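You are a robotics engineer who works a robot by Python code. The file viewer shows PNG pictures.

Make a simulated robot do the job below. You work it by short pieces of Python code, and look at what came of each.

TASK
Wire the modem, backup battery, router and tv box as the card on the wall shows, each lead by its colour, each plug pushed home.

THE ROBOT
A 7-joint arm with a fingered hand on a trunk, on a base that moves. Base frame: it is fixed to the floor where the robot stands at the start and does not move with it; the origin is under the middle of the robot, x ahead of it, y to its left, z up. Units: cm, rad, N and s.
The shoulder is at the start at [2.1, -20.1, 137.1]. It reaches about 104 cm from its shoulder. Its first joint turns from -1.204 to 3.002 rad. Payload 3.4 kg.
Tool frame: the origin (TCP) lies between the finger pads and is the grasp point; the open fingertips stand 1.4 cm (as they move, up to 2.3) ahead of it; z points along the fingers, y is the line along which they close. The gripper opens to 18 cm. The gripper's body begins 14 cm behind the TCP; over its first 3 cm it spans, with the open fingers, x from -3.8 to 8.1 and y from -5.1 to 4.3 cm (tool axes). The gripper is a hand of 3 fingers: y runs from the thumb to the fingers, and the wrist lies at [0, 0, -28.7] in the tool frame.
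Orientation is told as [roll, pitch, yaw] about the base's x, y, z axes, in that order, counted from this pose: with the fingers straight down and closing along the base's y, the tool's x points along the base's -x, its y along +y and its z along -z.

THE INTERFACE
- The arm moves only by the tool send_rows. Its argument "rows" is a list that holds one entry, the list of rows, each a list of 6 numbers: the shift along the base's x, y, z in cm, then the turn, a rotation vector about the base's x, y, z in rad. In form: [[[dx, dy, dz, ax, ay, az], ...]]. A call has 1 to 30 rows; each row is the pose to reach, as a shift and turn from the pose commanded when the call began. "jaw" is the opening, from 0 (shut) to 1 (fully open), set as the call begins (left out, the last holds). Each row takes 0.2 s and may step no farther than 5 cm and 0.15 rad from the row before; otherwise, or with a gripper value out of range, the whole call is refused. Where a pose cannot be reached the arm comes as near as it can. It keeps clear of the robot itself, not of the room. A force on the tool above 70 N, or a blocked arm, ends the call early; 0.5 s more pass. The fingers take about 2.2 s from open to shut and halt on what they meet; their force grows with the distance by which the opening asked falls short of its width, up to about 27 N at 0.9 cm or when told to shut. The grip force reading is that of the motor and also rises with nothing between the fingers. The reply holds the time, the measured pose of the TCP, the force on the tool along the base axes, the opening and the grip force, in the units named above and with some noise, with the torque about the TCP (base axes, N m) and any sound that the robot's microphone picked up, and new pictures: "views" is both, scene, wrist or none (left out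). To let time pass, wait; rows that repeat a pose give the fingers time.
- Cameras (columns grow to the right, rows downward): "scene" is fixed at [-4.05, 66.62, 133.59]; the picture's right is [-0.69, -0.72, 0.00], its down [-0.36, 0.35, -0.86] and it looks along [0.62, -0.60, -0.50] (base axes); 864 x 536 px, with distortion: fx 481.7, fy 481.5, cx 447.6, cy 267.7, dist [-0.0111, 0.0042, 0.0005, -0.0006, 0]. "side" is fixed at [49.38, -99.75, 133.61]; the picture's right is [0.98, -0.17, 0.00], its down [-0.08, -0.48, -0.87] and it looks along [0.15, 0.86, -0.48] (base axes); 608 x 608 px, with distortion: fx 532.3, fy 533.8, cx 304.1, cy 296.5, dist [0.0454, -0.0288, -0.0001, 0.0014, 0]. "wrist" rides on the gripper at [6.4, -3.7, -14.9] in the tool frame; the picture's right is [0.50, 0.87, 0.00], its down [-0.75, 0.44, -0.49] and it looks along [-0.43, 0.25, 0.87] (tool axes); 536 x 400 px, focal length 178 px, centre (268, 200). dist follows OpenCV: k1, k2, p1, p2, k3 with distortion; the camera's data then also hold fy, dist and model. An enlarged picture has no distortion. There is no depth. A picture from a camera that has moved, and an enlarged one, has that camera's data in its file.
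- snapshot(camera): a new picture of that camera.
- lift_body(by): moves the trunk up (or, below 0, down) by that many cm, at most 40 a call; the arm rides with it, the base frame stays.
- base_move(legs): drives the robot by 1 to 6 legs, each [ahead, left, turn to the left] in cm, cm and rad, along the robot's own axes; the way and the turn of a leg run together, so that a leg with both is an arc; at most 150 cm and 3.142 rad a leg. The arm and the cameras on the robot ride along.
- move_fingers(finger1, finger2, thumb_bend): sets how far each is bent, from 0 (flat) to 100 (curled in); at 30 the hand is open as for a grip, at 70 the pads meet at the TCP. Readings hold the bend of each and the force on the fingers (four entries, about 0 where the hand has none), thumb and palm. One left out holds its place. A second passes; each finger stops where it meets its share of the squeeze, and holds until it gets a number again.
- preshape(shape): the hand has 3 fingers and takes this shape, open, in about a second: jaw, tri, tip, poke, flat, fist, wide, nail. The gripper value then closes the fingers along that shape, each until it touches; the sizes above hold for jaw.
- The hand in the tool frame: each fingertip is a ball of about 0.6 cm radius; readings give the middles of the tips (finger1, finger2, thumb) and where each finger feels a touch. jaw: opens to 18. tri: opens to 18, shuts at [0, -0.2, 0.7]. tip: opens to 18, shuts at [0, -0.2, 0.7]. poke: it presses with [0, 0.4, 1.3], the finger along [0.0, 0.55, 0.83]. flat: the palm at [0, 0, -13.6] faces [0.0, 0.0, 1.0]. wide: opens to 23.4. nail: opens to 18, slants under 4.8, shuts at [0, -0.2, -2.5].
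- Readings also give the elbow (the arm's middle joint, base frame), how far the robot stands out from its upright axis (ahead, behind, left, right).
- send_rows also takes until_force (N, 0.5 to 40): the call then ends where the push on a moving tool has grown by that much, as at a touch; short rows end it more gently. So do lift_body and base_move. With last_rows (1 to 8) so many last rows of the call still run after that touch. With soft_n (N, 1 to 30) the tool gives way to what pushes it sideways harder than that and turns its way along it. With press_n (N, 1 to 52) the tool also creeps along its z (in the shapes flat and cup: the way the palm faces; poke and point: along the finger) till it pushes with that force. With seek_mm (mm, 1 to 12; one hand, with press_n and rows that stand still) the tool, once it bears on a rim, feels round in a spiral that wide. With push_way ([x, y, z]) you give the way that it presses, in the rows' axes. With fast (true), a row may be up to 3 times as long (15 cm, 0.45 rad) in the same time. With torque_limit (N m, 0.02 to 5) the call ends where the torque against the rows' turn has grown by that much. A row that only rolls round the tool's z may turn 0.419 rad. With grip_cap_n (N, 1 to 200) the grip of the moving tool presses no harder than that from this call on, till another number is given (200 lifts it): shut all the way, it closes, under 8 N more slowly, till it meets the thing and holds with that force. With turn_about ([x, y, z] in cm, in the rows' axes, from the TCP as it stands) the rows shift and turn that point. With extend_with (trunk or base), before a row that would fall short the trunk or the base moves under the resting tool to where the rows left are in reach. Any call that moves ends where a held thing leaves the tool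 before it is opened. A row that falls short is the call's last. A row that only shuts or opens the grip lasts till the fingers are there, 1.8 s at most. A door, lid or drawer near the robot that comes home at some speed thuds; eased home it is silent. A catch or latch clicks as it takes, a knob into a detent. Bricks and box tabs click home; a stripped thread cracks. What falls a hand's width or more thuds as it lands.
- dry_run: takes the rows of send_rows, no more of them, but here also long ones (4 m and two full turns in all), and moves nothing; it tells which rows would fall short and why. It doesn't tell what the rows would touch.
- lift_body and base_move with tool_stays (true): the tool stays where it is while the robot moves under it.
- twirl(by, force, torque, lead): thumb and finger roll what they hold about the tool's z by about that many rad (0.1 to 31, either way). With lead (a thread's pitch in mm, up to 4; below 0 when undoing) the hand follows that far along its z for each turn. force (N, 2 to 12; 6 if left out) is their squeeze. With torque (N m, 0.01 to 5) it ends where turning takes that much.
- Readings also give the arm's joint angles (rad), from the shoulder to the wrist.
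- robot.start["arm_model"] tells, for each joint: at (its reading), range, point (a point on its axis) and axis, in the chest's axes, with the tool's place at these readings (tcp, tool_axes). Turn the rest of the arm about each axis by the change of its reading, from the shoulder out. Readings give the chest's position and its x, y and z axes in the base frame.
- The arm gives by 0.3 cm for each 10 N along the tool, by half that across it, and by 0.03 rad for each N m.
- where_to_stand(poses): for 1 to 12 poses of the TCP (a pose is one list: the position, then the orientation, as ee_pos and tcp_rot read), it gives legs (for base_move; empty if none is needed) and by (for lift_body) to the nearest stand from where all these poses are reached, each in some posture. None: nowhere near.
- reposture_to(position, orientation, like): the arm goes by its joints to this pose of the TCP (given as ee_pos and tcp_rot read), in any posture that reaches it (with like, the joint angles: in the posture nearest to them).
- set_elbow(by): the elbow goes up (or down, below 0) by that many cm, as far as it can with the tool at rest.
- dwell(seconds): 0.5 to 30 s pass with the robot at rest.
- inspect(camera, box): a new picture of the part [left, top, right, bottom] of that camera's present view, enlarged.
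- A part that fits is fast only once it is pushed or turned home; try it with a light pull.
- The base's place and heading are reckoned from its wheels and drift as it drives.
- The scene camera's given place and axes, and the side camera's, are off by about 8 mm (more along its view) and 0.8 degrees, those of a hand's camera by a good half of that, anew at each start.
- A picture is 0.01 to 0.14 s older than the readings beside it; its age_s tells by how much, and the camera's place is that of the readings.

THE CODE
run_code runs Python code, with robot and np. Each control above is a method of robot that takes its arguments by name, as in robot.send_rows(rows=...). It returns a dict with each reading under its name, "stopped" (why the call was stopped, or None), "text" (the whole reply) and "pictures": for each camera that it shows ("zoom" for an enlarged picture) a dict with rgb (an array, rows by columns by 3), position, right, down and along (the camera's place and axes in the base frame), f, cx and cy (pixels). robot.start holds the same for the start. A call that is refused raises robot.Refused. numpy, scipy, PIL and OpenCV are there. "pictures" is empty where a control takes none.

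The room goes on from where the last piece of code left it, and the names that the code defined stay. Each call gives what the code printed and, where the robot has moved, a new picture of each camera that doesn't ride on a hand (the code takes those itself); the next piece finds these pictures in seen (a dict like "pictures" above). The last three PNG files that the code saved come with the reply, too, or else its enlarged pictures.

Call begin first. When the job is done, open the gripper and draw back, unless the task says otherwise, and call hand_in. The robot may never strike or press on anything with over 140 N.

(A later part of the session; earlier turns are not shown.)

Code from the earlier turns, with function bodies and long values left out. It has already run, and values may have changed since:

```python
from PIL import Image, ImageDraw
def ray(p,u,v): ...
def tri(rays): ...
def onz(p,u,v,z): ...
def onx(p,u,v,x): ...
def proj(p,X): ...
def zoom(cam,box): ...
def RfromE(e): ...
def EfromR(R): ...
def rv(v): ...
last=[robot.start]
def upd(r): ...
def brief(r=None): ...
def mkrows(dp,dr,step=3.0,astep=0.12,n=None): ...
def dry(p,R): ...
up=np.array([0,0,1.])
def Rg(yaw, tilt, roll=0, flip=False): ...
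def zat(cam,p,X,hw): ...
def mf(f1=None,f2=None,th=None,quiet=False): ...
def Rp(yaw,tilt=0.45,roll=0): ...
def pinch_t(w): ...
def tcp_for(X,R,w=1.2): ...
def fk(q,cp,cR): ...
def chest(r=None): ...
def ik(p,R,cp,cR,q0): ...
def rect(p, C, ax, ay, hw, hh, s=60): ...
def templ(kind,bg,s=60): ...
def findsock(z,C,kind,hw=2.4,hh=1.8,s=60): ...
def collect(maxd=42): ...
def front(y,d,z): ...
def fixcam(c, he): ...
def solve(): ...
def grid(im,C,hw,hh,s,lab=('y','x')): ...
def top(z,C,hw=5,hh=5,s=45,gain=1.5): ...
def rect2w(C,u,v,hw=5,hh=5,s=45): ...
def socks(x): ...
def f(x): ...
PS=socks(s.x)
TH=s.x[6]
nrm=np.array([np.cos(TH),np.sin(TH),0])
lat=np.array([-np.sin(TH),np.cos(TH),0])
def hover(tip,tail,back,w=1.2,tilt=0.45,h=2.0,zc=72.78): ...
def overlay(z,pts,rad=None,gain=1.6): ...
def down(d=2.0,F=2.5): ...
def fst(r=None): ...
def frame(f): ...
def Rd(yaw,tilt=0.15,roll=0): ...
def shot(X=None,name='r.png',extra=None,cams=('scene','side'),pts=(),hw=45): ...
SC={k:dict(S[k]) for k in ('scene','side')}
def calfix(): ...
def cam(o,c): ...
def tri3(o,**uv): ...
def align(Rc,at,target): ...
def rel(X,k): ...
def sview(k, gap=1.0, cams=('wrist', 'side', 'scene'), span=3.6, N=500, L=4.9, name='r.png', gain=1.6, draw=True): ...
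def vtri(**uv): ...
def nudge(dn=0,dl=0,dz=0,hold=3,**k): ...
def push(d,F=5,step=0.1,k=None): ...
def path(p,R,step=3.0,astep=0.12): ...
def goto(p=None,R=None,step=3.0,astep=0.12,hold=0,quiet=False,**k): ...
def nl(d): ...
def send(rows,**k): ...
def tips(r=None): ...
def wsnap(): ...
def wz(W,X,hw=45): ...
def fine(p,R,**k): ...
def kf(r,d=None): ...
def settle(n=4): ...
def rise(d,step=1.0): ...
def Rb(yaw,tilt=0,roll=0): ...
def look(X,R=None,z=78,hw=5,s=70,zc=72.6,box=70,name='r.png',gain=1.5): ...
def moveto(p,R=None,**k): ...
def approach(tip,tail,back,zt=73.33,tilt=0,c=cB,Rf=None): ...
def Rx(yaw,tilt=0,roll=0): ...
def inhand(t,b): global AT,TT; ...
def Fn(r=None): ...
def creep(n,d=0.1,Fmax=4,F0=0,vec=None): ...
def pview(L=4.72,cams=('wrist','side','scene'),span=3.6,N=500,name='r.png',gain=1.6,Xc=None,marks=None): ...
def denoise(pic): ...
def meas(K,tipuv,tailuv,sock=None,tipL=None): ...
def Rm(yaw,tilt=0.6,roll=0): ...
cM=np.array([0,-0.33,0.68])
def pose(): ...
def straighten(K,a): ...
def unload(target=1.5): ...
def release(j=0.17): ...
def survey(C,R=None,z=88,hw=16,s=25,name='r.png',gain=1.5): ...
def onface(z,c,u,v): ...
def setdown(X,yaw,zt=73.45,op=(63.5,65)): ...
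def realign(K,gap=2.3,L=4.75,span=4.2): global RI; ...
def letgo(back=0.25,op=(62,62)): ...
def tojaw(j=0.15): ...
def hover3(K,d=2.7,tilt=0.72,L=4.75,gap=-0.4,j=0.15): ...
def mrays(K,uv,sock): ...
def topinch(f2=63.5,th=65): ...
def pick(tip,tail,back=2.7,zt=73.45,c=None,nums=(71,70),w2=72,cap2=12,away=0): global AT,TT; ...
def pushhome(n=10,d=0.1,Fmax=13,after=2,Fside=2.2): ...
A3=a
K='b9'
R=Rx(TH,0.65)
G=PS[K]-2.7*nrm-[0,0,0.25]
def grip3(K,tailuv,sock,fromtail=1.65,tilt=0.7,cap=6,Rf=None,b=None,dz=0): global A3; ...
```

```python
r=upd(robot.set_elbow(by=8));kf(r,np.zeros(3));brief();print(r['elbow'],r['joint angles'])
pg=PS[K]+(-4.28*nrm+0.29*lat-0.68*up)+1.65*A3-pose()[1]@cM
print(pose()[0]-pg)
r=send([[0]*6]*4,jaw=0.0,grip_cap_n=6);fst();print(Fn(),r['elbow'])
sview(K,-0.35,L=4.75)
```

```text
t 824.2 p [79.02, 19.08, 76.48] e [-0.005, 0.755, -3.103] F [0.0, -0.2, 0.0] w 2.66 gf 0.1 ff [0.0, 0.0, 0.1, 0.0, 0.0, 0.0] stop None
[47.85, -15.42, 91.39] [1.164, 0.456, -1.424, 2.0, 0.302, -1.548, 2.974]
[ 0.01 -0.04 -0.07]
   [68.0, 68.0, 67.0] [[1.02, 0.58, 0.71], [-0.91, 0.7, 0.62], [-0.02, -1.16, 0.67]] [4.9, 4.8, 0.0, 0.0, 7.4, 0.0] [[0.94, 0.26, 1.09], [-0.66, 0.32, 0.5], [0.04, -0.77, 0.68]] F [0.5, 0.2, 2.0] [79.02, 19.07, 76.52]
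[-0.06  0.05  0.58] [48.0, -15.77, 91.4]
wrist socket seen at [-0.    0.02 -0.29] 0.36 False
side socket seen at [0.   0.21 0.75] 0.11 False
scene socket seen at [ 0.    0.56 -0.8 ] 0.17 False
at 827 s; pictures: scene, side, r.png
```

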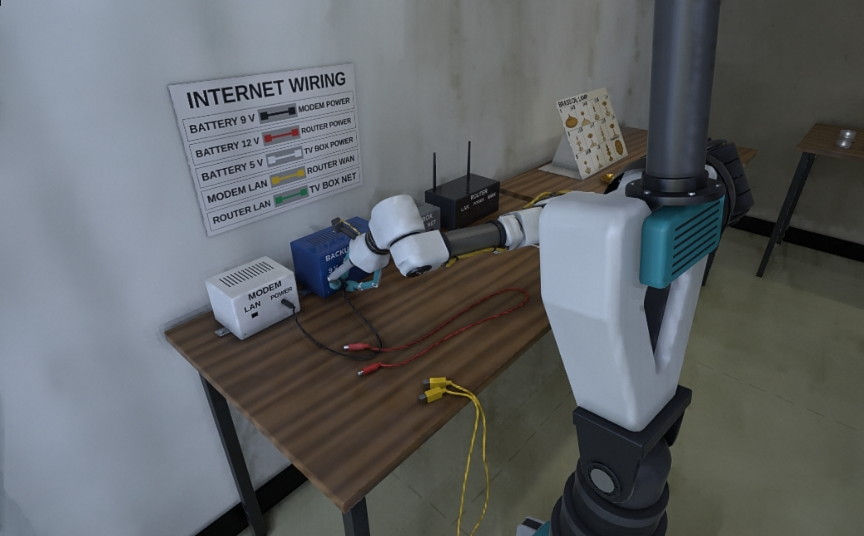

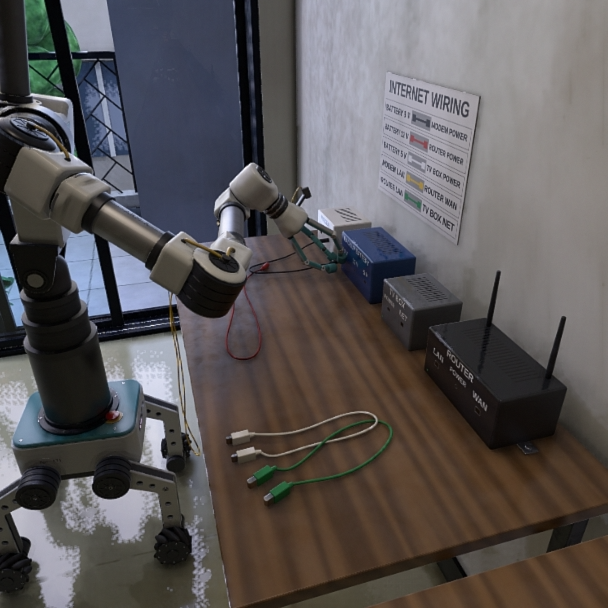

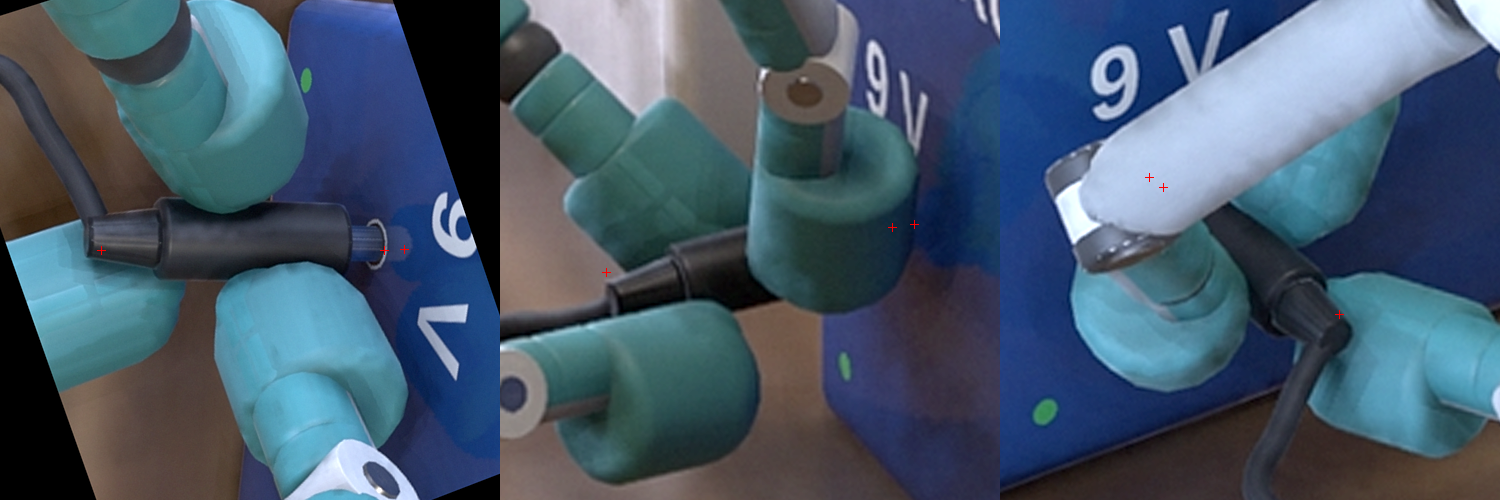

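```python
b,e=tri(mrays(K,dict(wrist=(90,238),side=(610,298),scene=(1333,335)),dict(wrist=(376,244),side=(893,228))))
a=PS[K]-b;a/=np.linalg.norm(a);print(rel(b,K),e,np.degrees([np.arctan2(a@lat,a@nrm),np.arcsin(a[2])]))
straighten(K,a);print(Fn(),last[0]['elbow'])
send([[0]*6]*3,grip_cap_n=12);fst();print(Fn())
send([[0]*6]*3,grip_cap_n=20);fst();print(Fn(),last[0]['elbow'])
sview(K,-0.35,L=4.75)
```

```text
[-4.33  0.   -0.4 ] [0.03, 0.03, 0.04] [-0.01  5.23]
t 828.0 p [79.05, 19.19, 77.03] e [-0.008, 0.667, -3.105] F [1.9, 0.0, -0.2] w 1.24 gf 5.5 ff [5.9, 4.1, 0.0, 0.0, 7.4, 0.0] stop None
[ 2.06 -1.69  0.61] [47.7, -13.72, 89.39]
   [68.0, 69.0, 67.0] [[0.89, 0.63, 0.59], [-0.78, 0.46, 0.6], [-0.02, -1.16, 0.67]] [11.3, 8.1, 0.0, 0.1, 14.3, 0.0] [[0.97, 0.29, 1.17], [-0.74, 0.21, 0.49], [-0.05, -0.86, 0.68]] F [0.5, -2.5, 2.7] [79.01, 19.19, 77.06]
[ 1.33 -1.83  1.14]
   [70.0, 70.0, 67.0] [[0.43, 0.62, 0.55], [-0.61, 0.36, 0.48], [-0.02, -1.16, 0.67]] [17.2, 13.0, 0.0, 0.1, 21.8, 0.0] [[0.47, 0.22, 0.75], [-0.52, 0.2, 0.43], [0.1, -0.86, 0.47]] F [0.2, -1.7, 0.8] [78.87, 19.16, 77.01]
[ 0.21 -2.06  1.31] [47.7, -13.72, 89.39]
wrist socket seen at [-0.   -0.12 -0.19] 0.53 False
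side socket seen at [ 0.   -0.09  0.02] 0.33 False
scene socket seen at [-0.    0.6   0.24] 0.19 False
at 830 s; pictures: scene, side, r.png
```

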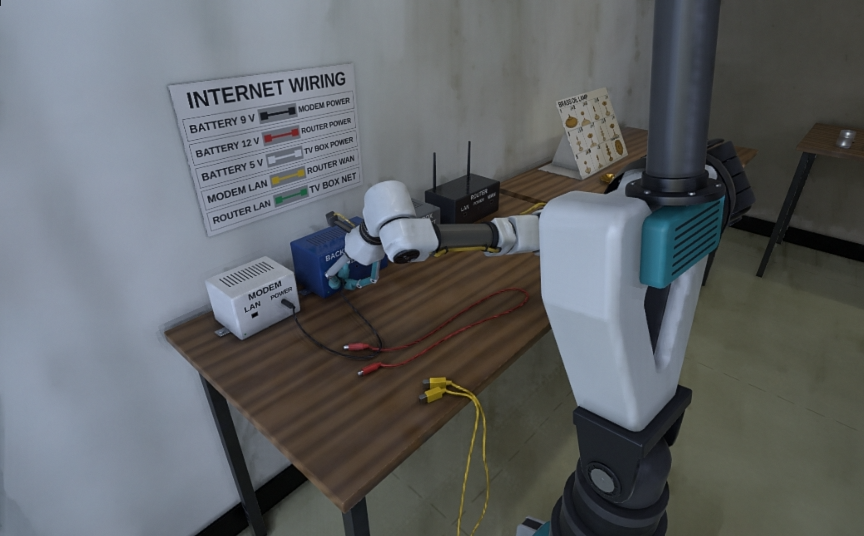

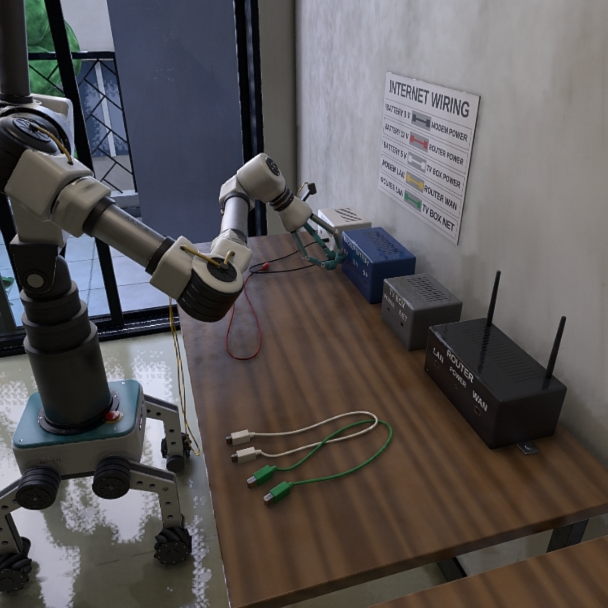

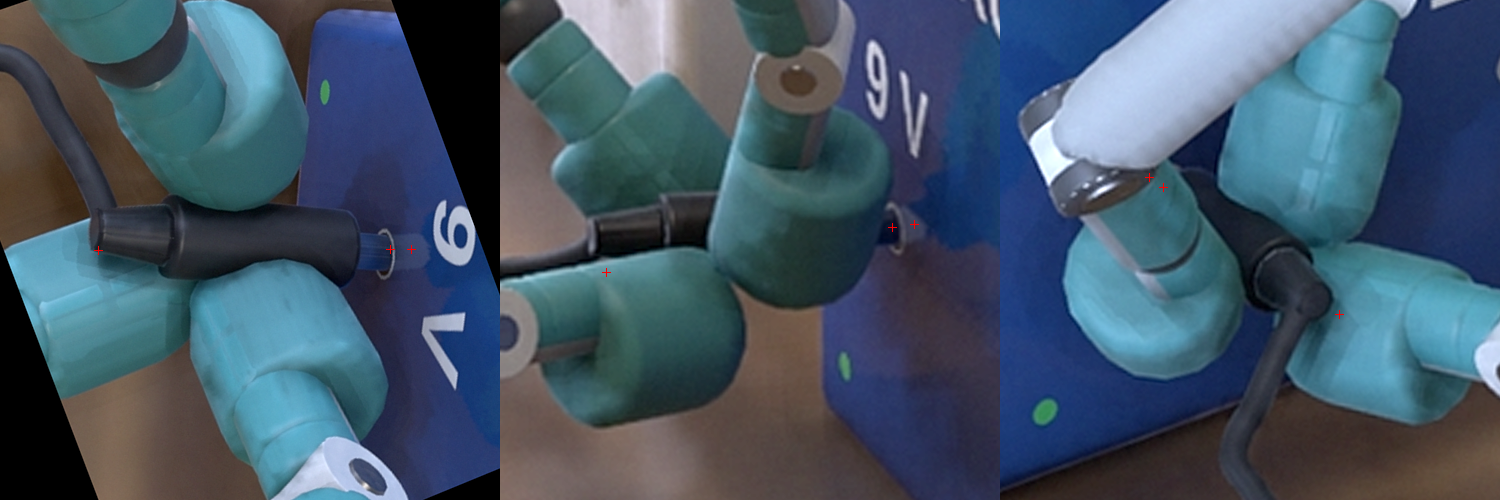

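```python
b,e=tri(mrays(K,dict(wrist=(97,228),side=(592,237),scene=(1312,300)),dict(wrist=(385,253),side=(893,228))))
a=PS[K]-b;a/=np.linalg.norm(a);print(rel(b,K),e,np.degrees([np.arctan2(a@lat,a@nrm),np.arcsin(a[2])]))
straighten(K,a);print(Fn(),last[0]['elbow']);fst()
sview(K,-0.35,L=4.75)
```

```text
[-4.43  0.46  0.39] [0.01, 0.03, 0.03] [-5.96 -4.96]
t 831.7 p [79.02, 18.86, 76.78] e [-0.008, 0.75, -3.001] F [-0.6, -2.5, 0.2] w 1.22 gf 20.2 ff [18.6, 11.7, 0.0, 0.0, 22.4, 0.0] stop None
[-1.35 -2.16  0.02] [44.54, -14.8, 86.25]
   [70.0, 70.0, 67.0] [[0.54, 0.49, 0.49], [-0.7, 0.32, 0.49], [-0.01, -1.3, 0.7]] [18.6, 11.7, 0.0, 0.0, 22.4, 0.0] [[0.44, 0.1, 0.99], [-0.46, 0.03, 0.38], [0.09, -1.02, 0.67]] F [-0.6, -2.5, 0.2] [79.02, 18.86, 76.78]
wrist socket seen at [ 0.   -0.13 -0.21] 0.52 False
side socket seen at [-0.    0.6   0.69] 0.21 False
scene socket seen at [-0.    0.06  0.8 ] 0.11 False
at 832 s; pictures: scene, side, r.png
```

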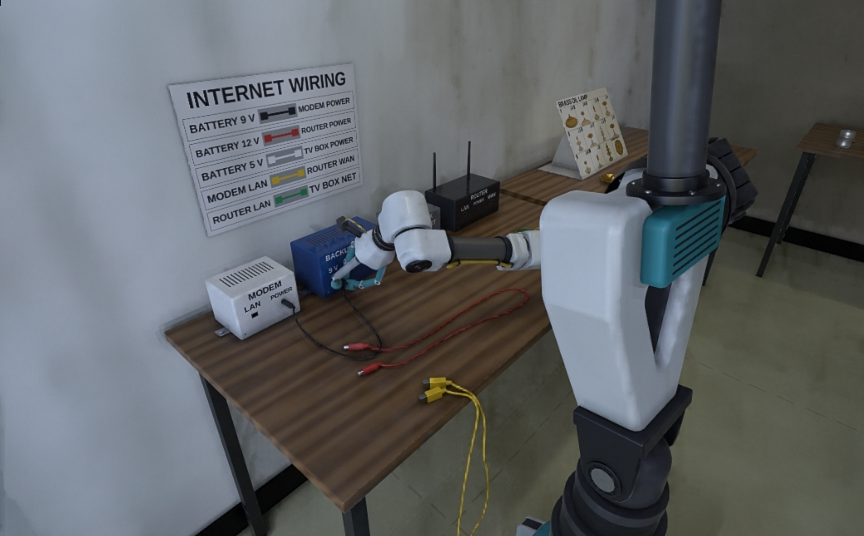

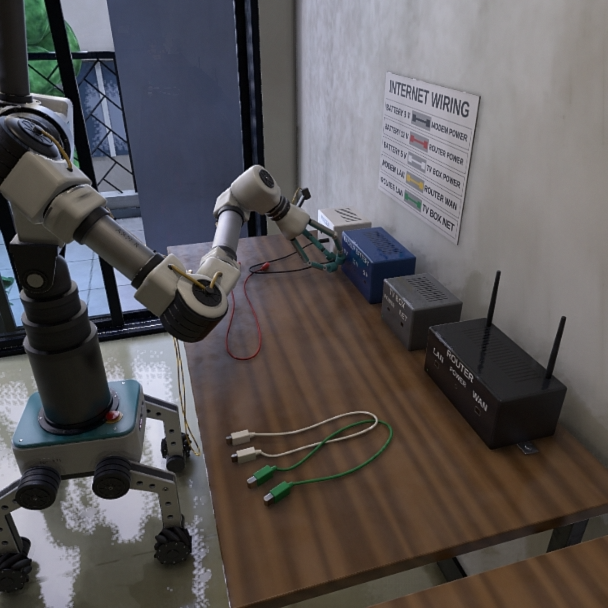

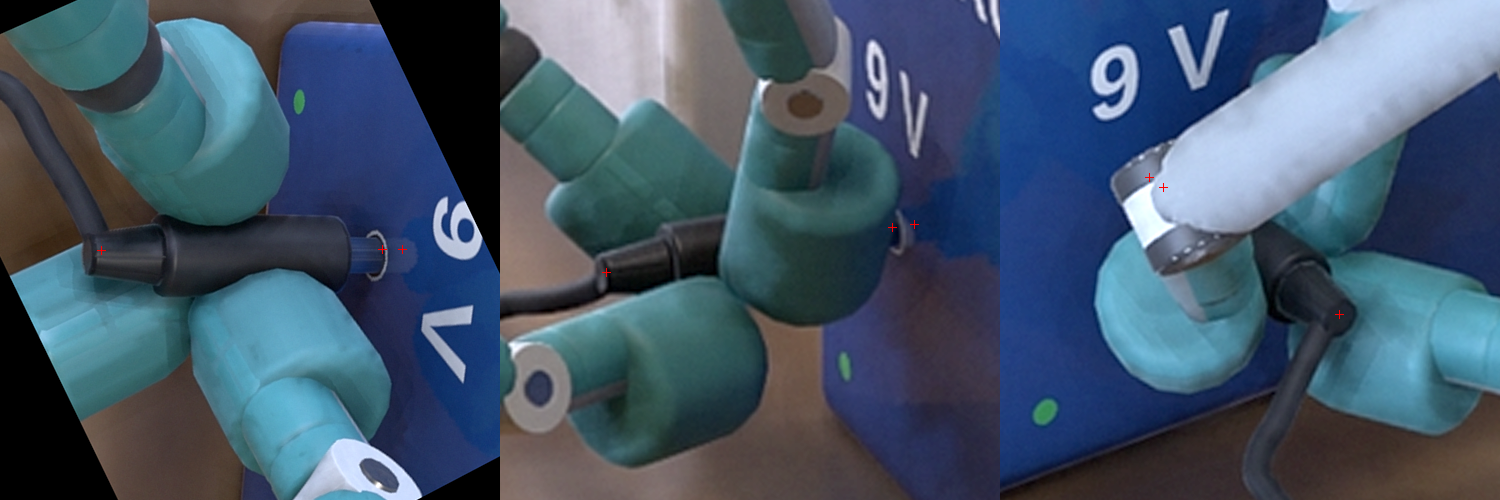

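```python
sn=pushhome(n=14,Fmax=14,after=2,Fside=4.5);print(sn,last[0]['elbow'])
sview(K,-0.92,L=4.75)
```

```text
0.1 F [-2.59 -2.2   0.24] [[-0.7, 0.16, 0.58], [-0.01, -1.3, 0.7]] [18.2, 12.4, 23.9]  
0.2 F [-3.16 -2.62  0.13] [[-0.7, 0.16, 0.58], [-0.01, -1.3, 0.7]] [18.4, 12.4, 23.9]  
0.3 F [-4.22 -2.41 -0.11] [[-0.79, 0.19, 0.59], [-0.01, -1.3, 0.7]] [17.7, 12.9, 24.7]  
0.4 F [-5.07 -1.44  0.67] [[-0.79, 0.19, 0.59], [-0.02, -1.23, 0.58]] [17.7, 12.8, 24.8]  
0.5 F [-6.38 -1.64 -0.19] [[-0.79, 0.19, 0.59], [-0.02, -1.23, 0.58]] [17.5, 12.9, 24.6]  
0.6 F [-6.68 -1.64 -0.01] [[-0.81, 0.32, 0.49], [-0.02, -1.23, 0.58]] [18.0, 13.2, 25.2]  
0.7 F [-8.78 -1.73 -0.8 ] [[-0.81, 0.32, 0.49], [-0.02, -1.23, 0.58]] [18.3, 13.3, 25.5]  
0.8 F [-10.13  -1.33   0.13] [[-0.71, 0.07, 0.49], [-0.02, -1.23, 0.58]] [17.8, 13.1, 25.0]  
0.9 F [-10.41  -1.86  -0.53] [[-0.71, 0.07, 0.49], [-0.02, -1.23, 0.58]] [17.8, 13.0, 25.0]  
1.0 F [-10.77  -1.53   0.07] [[-0.71, 0.07, 0.49], [-0.02, -1.23, 0.58]] [17.7, 13.2, 25.1]  
1.1 F [-7.89 -1.69 -0.15] [[-0.71, 0.07, 0.49], [-0.02, -1.23, 0.58]] [17.7, 13.6, 25.0]  ['heard: snap']
1.2 F [-9.47 -1.66 -0.51] [[-0.71, 0.07, 0.49], [-0.02, -1.23, 0.58]] [17.9, 13.5, 24.9]  
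1.3 F [-10.91  -1.65  -0.43] [[-0.71, 0.07, 0.49], [-0.02, -1.23, 0.58]] [17.6, 13.9, 25.1]  
10 [45.05, -14.76, 86.48]
wrist socket seen at [ 0.   -0.6   0.27] 0.02 False
side socket seen at [-0.   -0.35  0.57] 0.19 False
scene socket seen at [-0.   -0.32 -0.7 ] 0.23 False
at 847 s; pictures: scene, side, r.png
```

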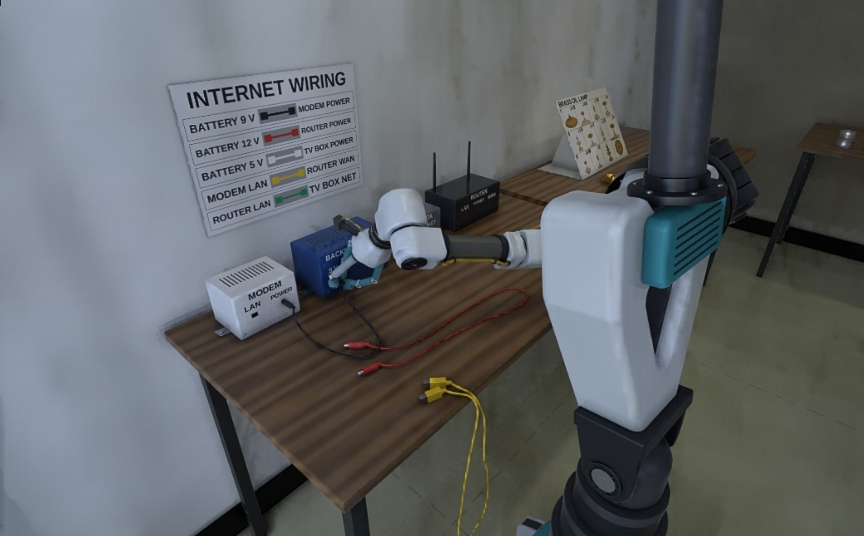

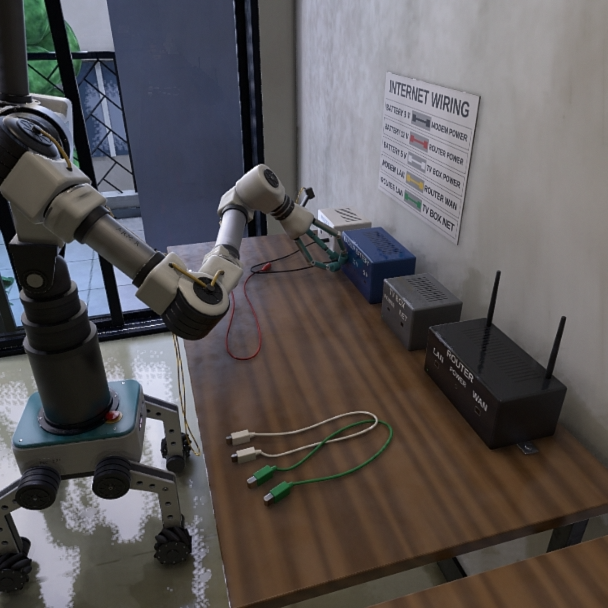

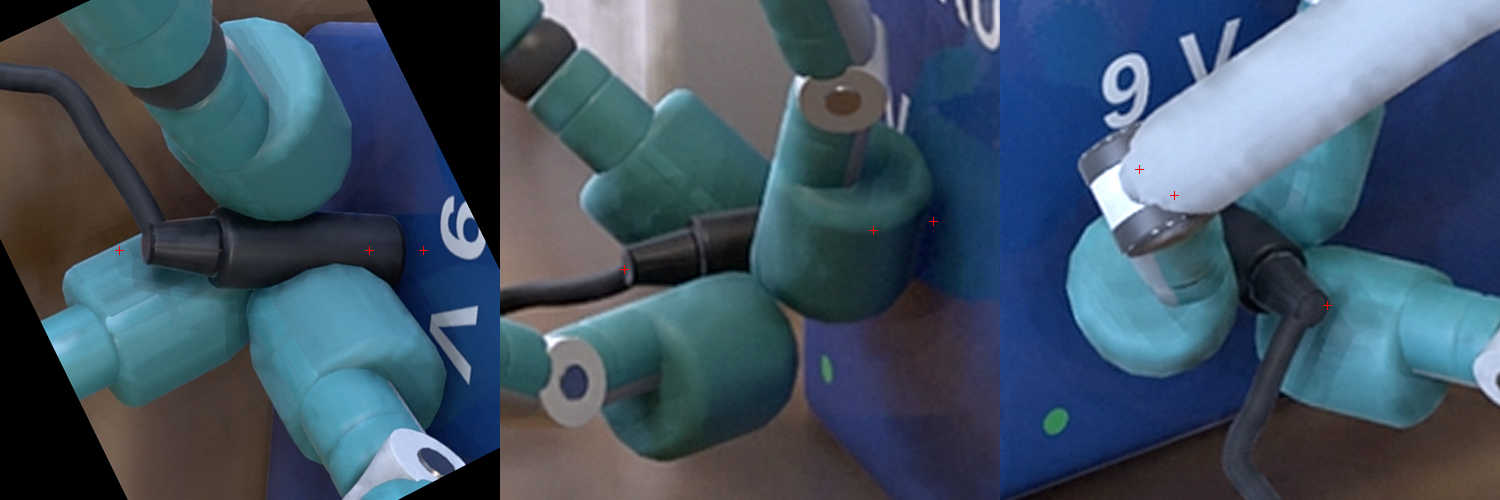

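```python
def release(j1=0.11,j2=0.17,back=0.5):
    send([list(np.r_[0.1*nrm,0,0,0])]*2)
    r=send([[0]*6]*4,jaw=j1);fst()
    moveto(pose()[0]-back*nrm,None,step=0.25)
    r=send([[0]*6]*3,jaw=j2);fst()
    moveto(pose()[0]+[0,0,2.8]-0.4*nrm,None,step=0.7);moveto(pose()[0]+[0,0,4]-4*nrm,None,step=2)
unload(target=2.0)
release();print(last[0]['elbow'])
sview(K,-0.92,L=4.75)
```

```text
backed 0.7 [ 2.3  -1.57 -0.18] None
   [69.0, 69.0, 65.0] [[0.82, 0.58, 0.59], [-0.99, 0.25, 0.57], [0.0, -1.71, 0.72]] [0.6, 0.5, 0.0, 0.0, 0.2, 0.0] [[0.59, 0.12, 0.7], [-0.63, -0.13, 0.28], None] F [-1.3, -0.8, 0.7] [79.93, 18.88, 76.63]
t 859.8 p [79.33, 18.95, 76.72] e [-0.011, 0.751, -3.001] F [1.6, -0.6, -0.6] w 1.94 gf 0.0 ff [0.9, 0.0, 0.1, 0.0, 0.8, 0.0] stop None
   [63.0, 64.0, 63.0] [[1.86, 1.06, 0.67], [-1.87, 0.96, 0.72], [0.02, -2.2, 0.72]] [0.0, 0.0, 0.0, 0.0, 0.0, 0.1] None F [-0.3, 0.2, -0.1] [79.3, 18.94, 76.74]
t 862.3 p [78.84, 19.05, 79.33] e [-0.011, 0.751, -3.001] F [-1.2, -0.7, -0.9] w 3.09 gf 0.0 ff [0.1, 0.1, 0.1, 0.0, 0.0, 0.0] stop None
t 863.6 p [74.9, 18.51, 83.53] e [-0.011, 0.751, -3.001] F [-0.8, -0.3, -0.7] w 3.09 gf 0.1 ff [0.1, 0.0, 0.0, 0.1, 0.0, 0.0] stop None
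[45.66, -14.8, 87.22]
wrist socket seen at [ 0.    0.47 -0.64] 0.03 False
side socket seen at [-0.    0.6   0.69] 0.06 False
scene socket seen at [-0.   -0.14 -0.69] 0.01 False
at 864 s; pictures: scene, side, r.png
```

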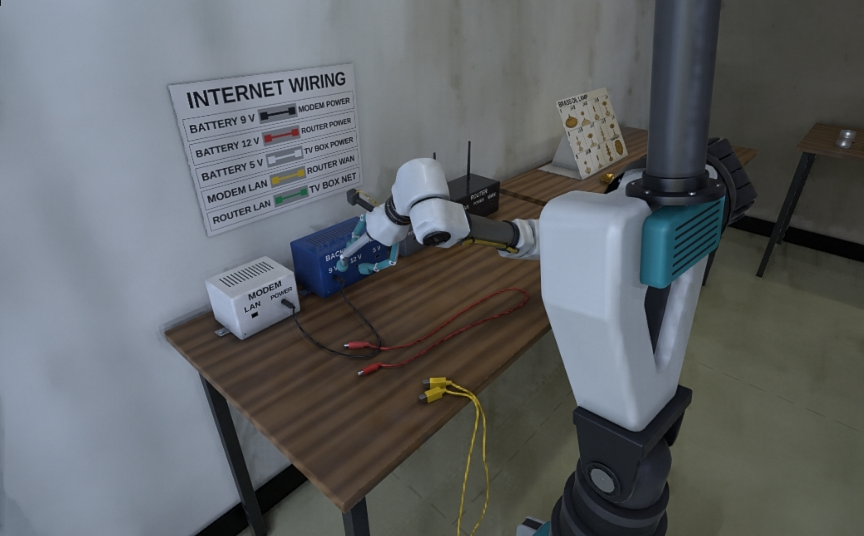

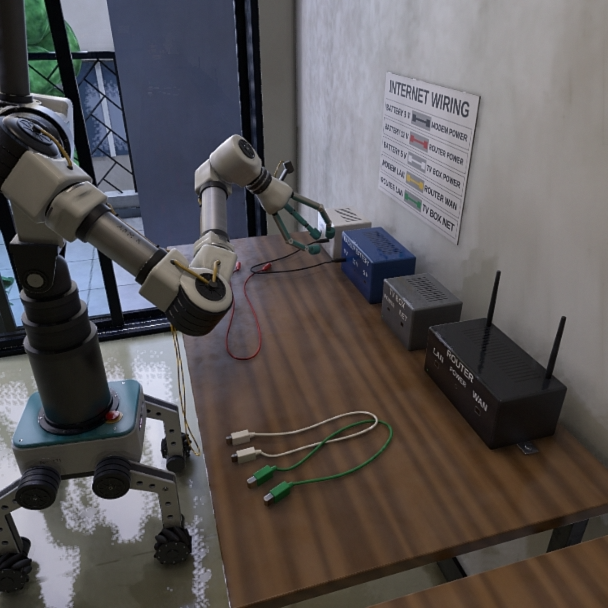

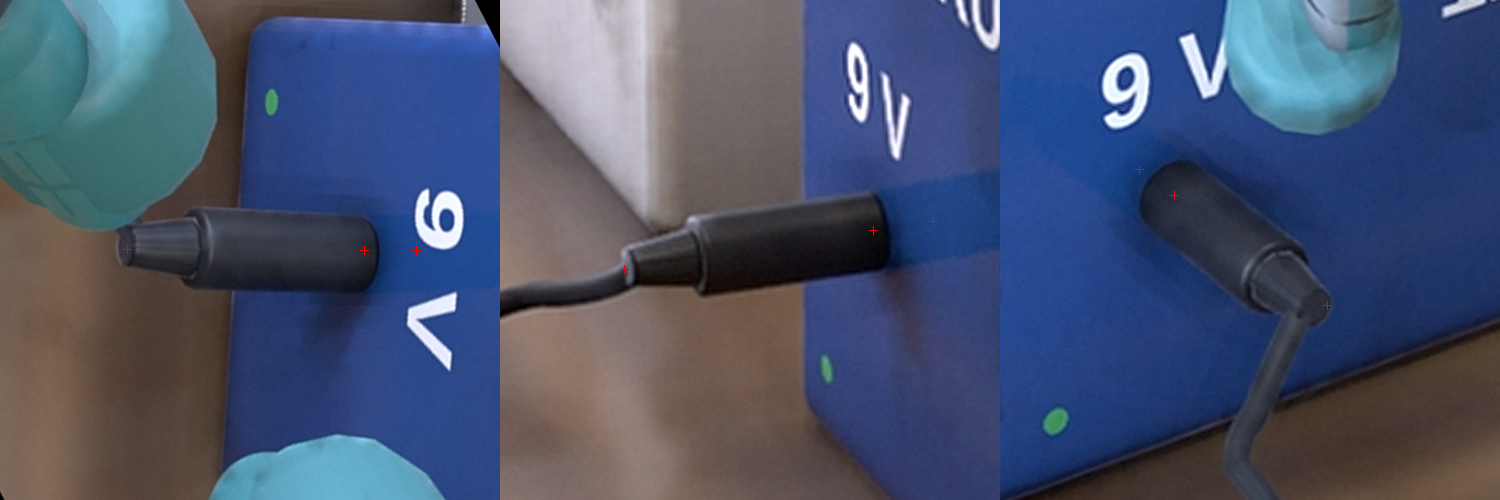

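```python
moveto(pose()[0]+[0,0,6]-4*nrm,None,step=2)
moveto([64,22,92],RfromE([0,0,-1.6]))
r=upd(robot.set_elbow(by=20));kf(r);print(r['elbow'],r['joint angles'])
survey([58,25],RfromE([0,0,-1.6]),z=86,hw=13,s=32)
```

```text
t 865.4 p [70.84, 17.82, 89.69] e [-0.011, 0.751, -3.001] F [0.8, 0.3, 0.3] w 3.09 gf 0.1 ff [0.0, 0.0, 0.1, 0.0, 0.0, 0.0] stop None
t 869.0 p [64.13, 22.22, 92.01] e [0.004, 0.004, -1.594] F [1.3, 0.2, 0.4] w 3.09 gf 0.1 ff [0.0, 0.0, 0.1, 0.0, 0.0, 0.0] stop None
[47.63, -8.08, 134.28] [2.445, 0.237, -2.061, 1.911, 2.175, -1.134, 1.384]
t 873.8 p [60.51, 21.17, 85.9] e [-0.003, -0.001, -1.601] F [0.3, 1.0, -0.3] w 3.09 gf 0.1 ff [0.1, 0.0, 0.0, 0.0, 0.0, 0.0] stop None
at 874 s; pictures: scene, side, r.png
```

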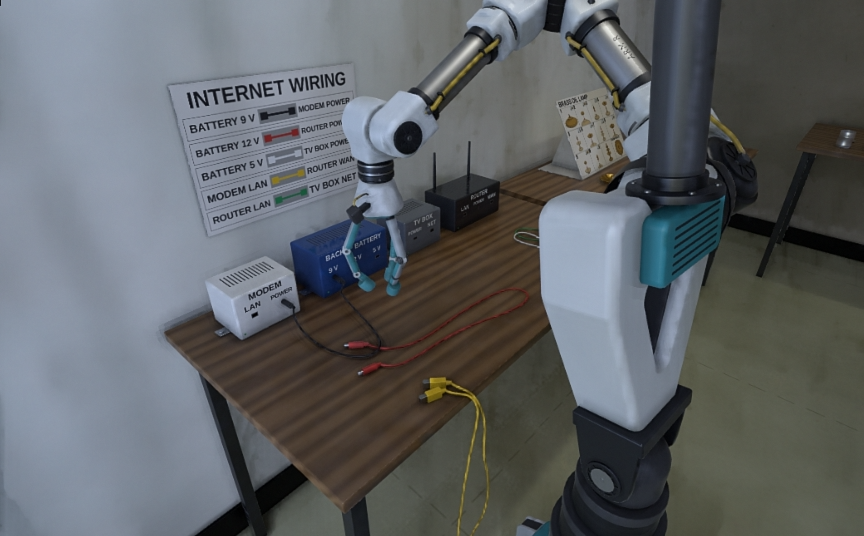

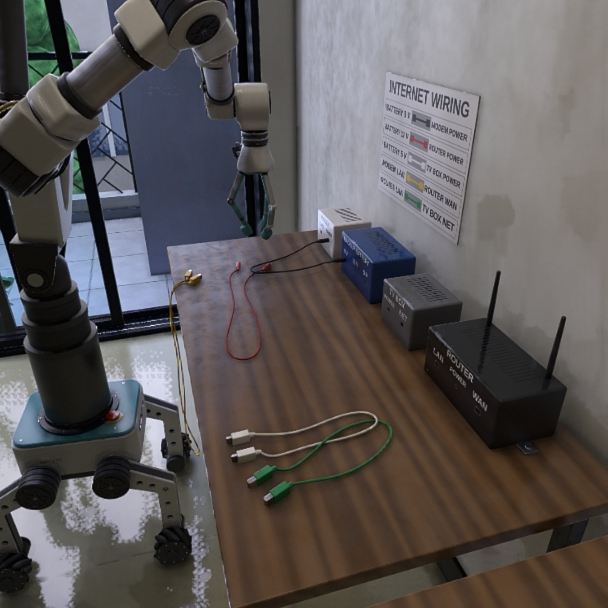

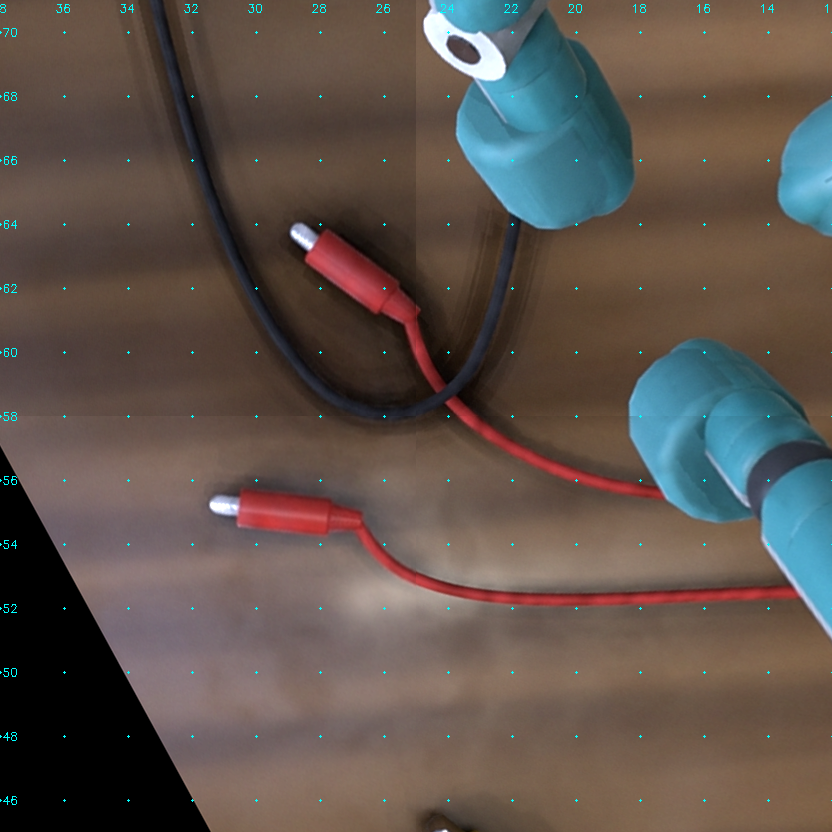

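```python
moveto(pose()[0]+[0,0,4],None)
topinch(66,66.5)
zz,C,im=look([58.5,26.5],Rb(1.45),z=78)
print(last[0]['joint angles'],last[0]['elbow'])
z3=zat('side',SC['side'],np.array([64,24,73.]),60);z2=zat('scene',SC['scene'],np.array([66,26,73.]),80)
Image.fromarray(np.hstack([np.clip(z2['rgb']*1.3,0,255).astype(np.uint8),np.clip(z3['rgb'][36:572]*1.4,0,255).astype(np.uint8)])).save('s.png')
```

```text
t 874.8 p [60.37, 21.35, 89.99] e [-0.001, -0.001, -1.601] F [-0.8, -0.1, 0.2] w 3.09 gf 0.1 ff [0.0, 0.1, 0.0, 0.0, 0.0, 0.0] stop None
   [100.0, 100.0, 70.0] [[-2.65, -1.29, -18.77], [3.71, -3.44, -7.75], [0.09, 5.22, -0.66]] [0.0, 0.0, 0.0, 0.1, 0.0, 0.0] None F [-0.2, 0.5, -0.1] [60.37, 21.34, 89.99]
   [100.0, 66.0, 66.0] [[-2.45, -1.25, -18.82], [-1.25, 0.7, 0.72], [0.01, -1.5, 0.68]] [0.0, 0.1, 0.0, 0.0, 0.0, 0.0] None F [-0.8, 0.4, -0.4] [60.37, 21.34, 89.98]
t 890.1 p [63.18, 22.92, 77.87] e [0.001, 0.003, -1.207] F [-0.1, 0.6, 0.3] w 18.13 gf 0.0 ff [0.0, 0.0, 0.1, 0.1, 0.0, 0.0] stop None
[2.278, 0.169, -2.199, 1.998, 1.908, -0.92, 1.178] [52.17, -5.63, 127.96]
Traceback (most recent call last):
  File "code104", line 6, in <module>
    Image.fromarray(np.hstack([np.clip(z2['rgb']*1.3,0,255).astype(np.uint8),np.clip(z3['rgb'][36:572]*1.4,0,255).astype(np.uint8)])).save('s.png')
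                    ~~~~~~~~~^^^^^^^^^^^^^^^^^^^^^^^^^^^^^^^^^^^^^^^^^^^^^^^^^^^^^^^^^^^^^^^^^^^^^^^^^^^^^^^^^^^^^^^^^^^^^^^^^^^^^^^
ValueError: all the input array dimensions except for the concatenation axis must match exactly, but along dimension 0, the array at index 0 has size 538 and the array at index 1 has size 536
at 890 s; pictures: scene, side, r.png
```

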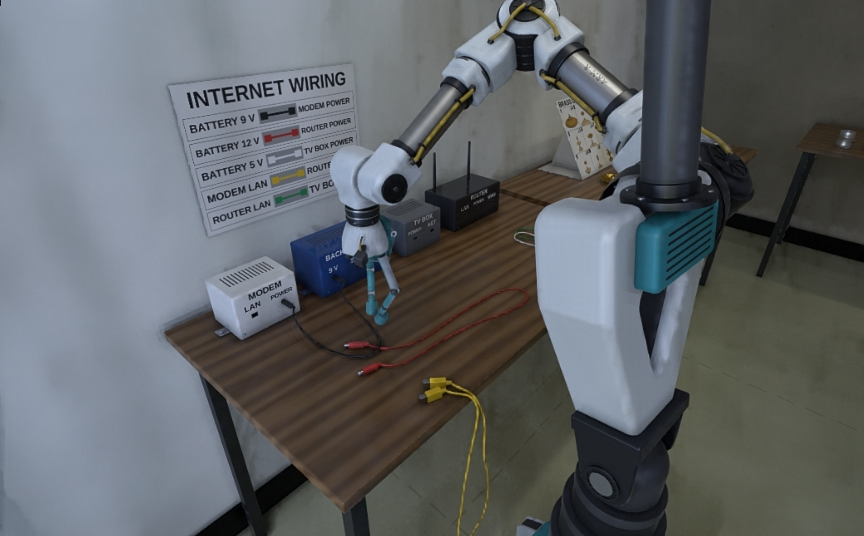

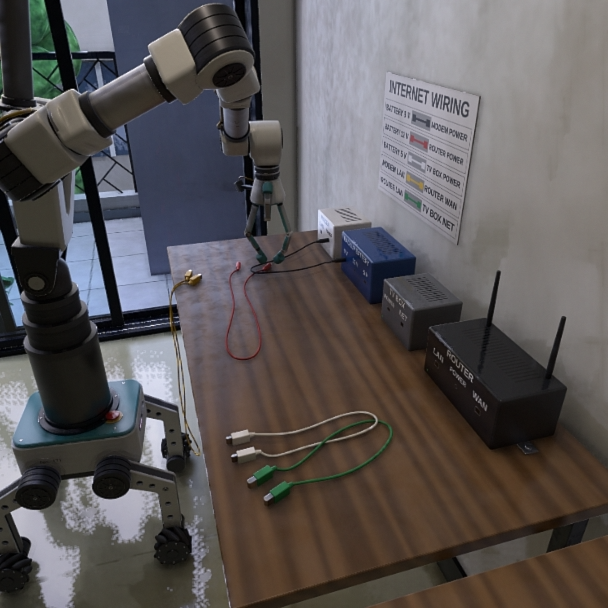

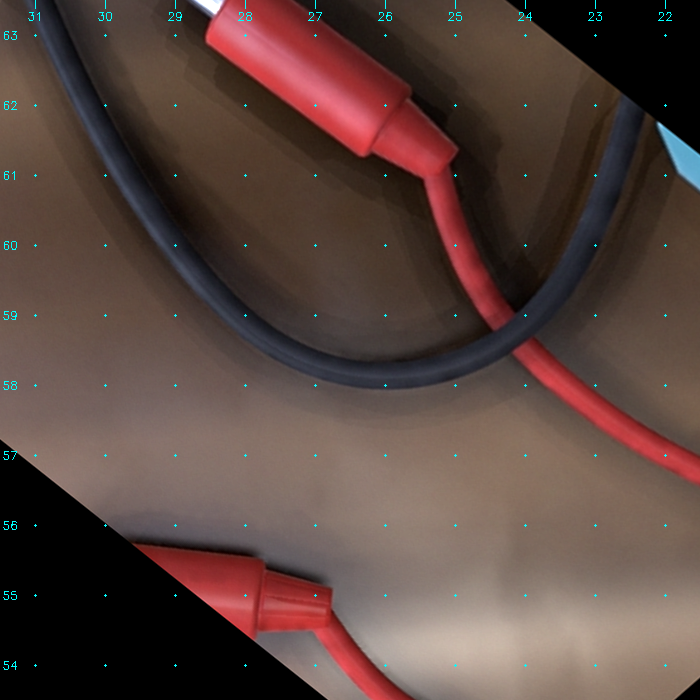

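```python
def duo(X,name='s.png',hs=80,hd=60):
    X=np.array(X,float);z3=zat('side',SC['side'],X,hd);z2=zat('scene',SC['scene'],X,hs)
    Image.fromarray(np.hstack([np.clip(z2['rgb'][:520]*1.3,0,255).astype(np.uint8),np.clip(z3['rgb'][44:564]*1.4,0,255).astype(np.uint8)])).save(name)
cc_=np.array([-0.3,-0.28,0.7])
Gc=np.array([58.22,26.7]);ad=np.array([np.cos(1.38),np.sin(1.38)])
G,R,p=approach(Gc+ad,Gc-ad,1.0,zt=73.37,c=cc_);fst()
mf(None,71,69.5,quiet=True);fst();upd(robot.dwell(seconds=0.7));fst()
moveto(pose()[0]+[0.5,0,3.0],None,step=0.4);fst()
duo([62,26,74])
```

```text
t 894.5 p [58.61, 27.2, 73.54] e [0.0, -0.002, -1.273] F [0.1, -0.1, 0.7] w 18.13 gf 0.2 ff [0.0, 0.0, 0.0, 0.1, 0.7, 0.1] stop None
   [100.0, 66.0, 66.0] [[-2.45, -1.25, -18.82], [-1.25, 0.7, 0.72], [0.01, -1.5, 0.68]] [0.0, 0.0, 0.0, 0.1, 0.7, 0.1] [None, None, [0.14, -1.7, 1.54]] F [0.1, -0.1, 0.7] [58.61, 27.2, 73.54]
   [100.0, 70.0, 69.0] [[-2.45, -1.25, -18.82], [-0.51, 0.42, 0.71], [-0.05, -0.82, 0.72]] [0.0, 0.0, 0.1, 0.1, 0.8, 0.1] [None, None, [-0.01, -0.98, 1.47]] F [-0.4, 1.2, 0.7] [58.62, 27.2, 73.54]
   [100.0, 70.0, 69.0] [[-2.45, -1.25, -18.82], [-0.51, 0.42, 0.71], [0.0, -0.81, 0.72]] [0.1, 0.0, 0.0, 0.0, 0.4, 0.0] [None, None, [0.19, -1.05, 1.29]] F [-0.3, -0.8, 1.0] [58.62, 27.2, 73.51]
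t 898.5 p [59.08, 27.06, 76.39] e [0.002, -0.002, -1.273] F [-1.3, -0.8, -0.5] w 18.18 gf 0.0 ff [0.0, 0.1, 0.0, 0.1, 0.0, 0.1] stop None
   [100.0, 70.0, 69.0] [[-2.45, -1.25, -18.82], [-0.4, 0.34, 0.72], [0.01, -1.0, 0.78]] [0.0, 0.1, 0.0, 0.1, 0.0, 0.1] None F [-1.3, -0.8, -0.5] [59.08, 27.06, 76.39]
at 899 s; pictures: scene, side, s.png
```

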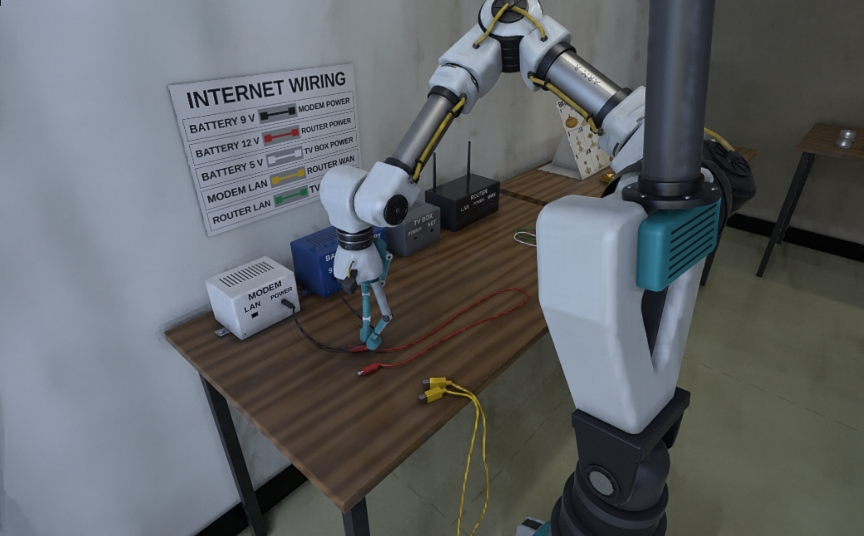

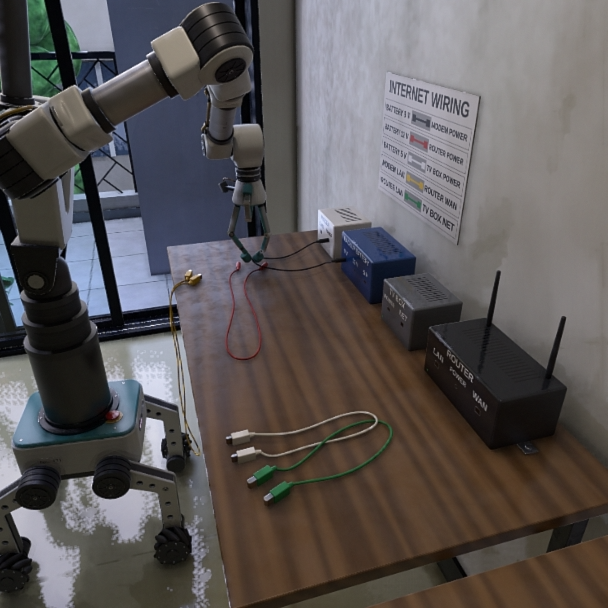

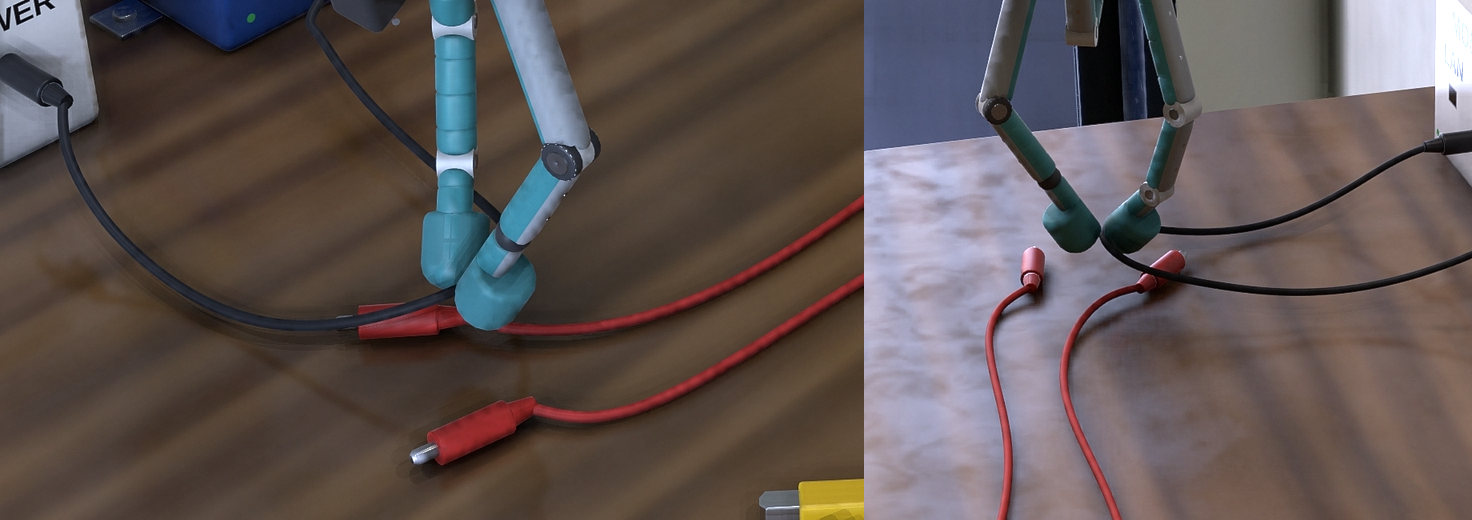

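```python
moveto(pose()[0]+[1.5,0.5,3.0],None,step=0.8);fst()
R=Rb(0.75);q=np.array([64.0,35.6,0])-R@cc_;q[2]=79
moveto(q,R,step=0.7,astep=0.08);fst()
q[2]=73.75;moveto(q,R,step=0.6);fst()
duo([66,30,74])
```

```text
t 903.0 p [60.67, 27.7, 79.46] e [0.002, -0.002, -1.273] F [1.0, 0.3, 0.6] w 18.18 gf 0.1 ff [0.0, 0.1, 0.0, 0.0, 0.0, 0.0] stop None
   [100.0, 70.0, 69.0] [[-2.45, -1.25, -18.82], [-0.4, 0.34, 0.72], [0.01, -1.0, 0.78]] [0.0, 0.1, 0.0, 0.0, 0.0, 0.0] None F [1.0, 0.3, 0.6] [60.67, 27.7, 79.46]
t 906.5 p [64.45, 35.99, 78.87] e [-0.006, -0.003, -1.9] F [-0.2, -0.1, 0.5] w 18.19 gf 0.1 ff [0.0, 0.0, 0.0, 0.0, 0.0, 0.0] stop None
   [100.0, 70.0, 69.0] [[-2.45, -1.25, -18.82], [-0.4, 0.34, 0.72], [0.01, -1.0, 0.78]] [0.0, 0.0, 0.0, 0.0, 0.0, 0.0] None F [-0.2, -0.1, 0.5] [64.45, 35.99, 78.87]
t 909.0 p [64.64, 35.85, 73.74] e [0.001, 0.0, -1.899] F [-0.1, -0.7, -0.4] w 18.18 gf 0.1 ff [0.0, 0.0, 0.0, 0.0, 0.0, 0.0] stop None
   [100.0, 71.0, 69.0] [[-2.45, -1.25, -18.82], [-0.4, 0.34, 0.72], [0.01, -1.0, 0.78]] [0.0, 0.0, 0.0, 0.0, 0.0, 0.0] None F [-0.1, -0.7, -0.4] [64.64, 35.85, 73.74]
at 909 s; pictures: scene, side, s.png
```

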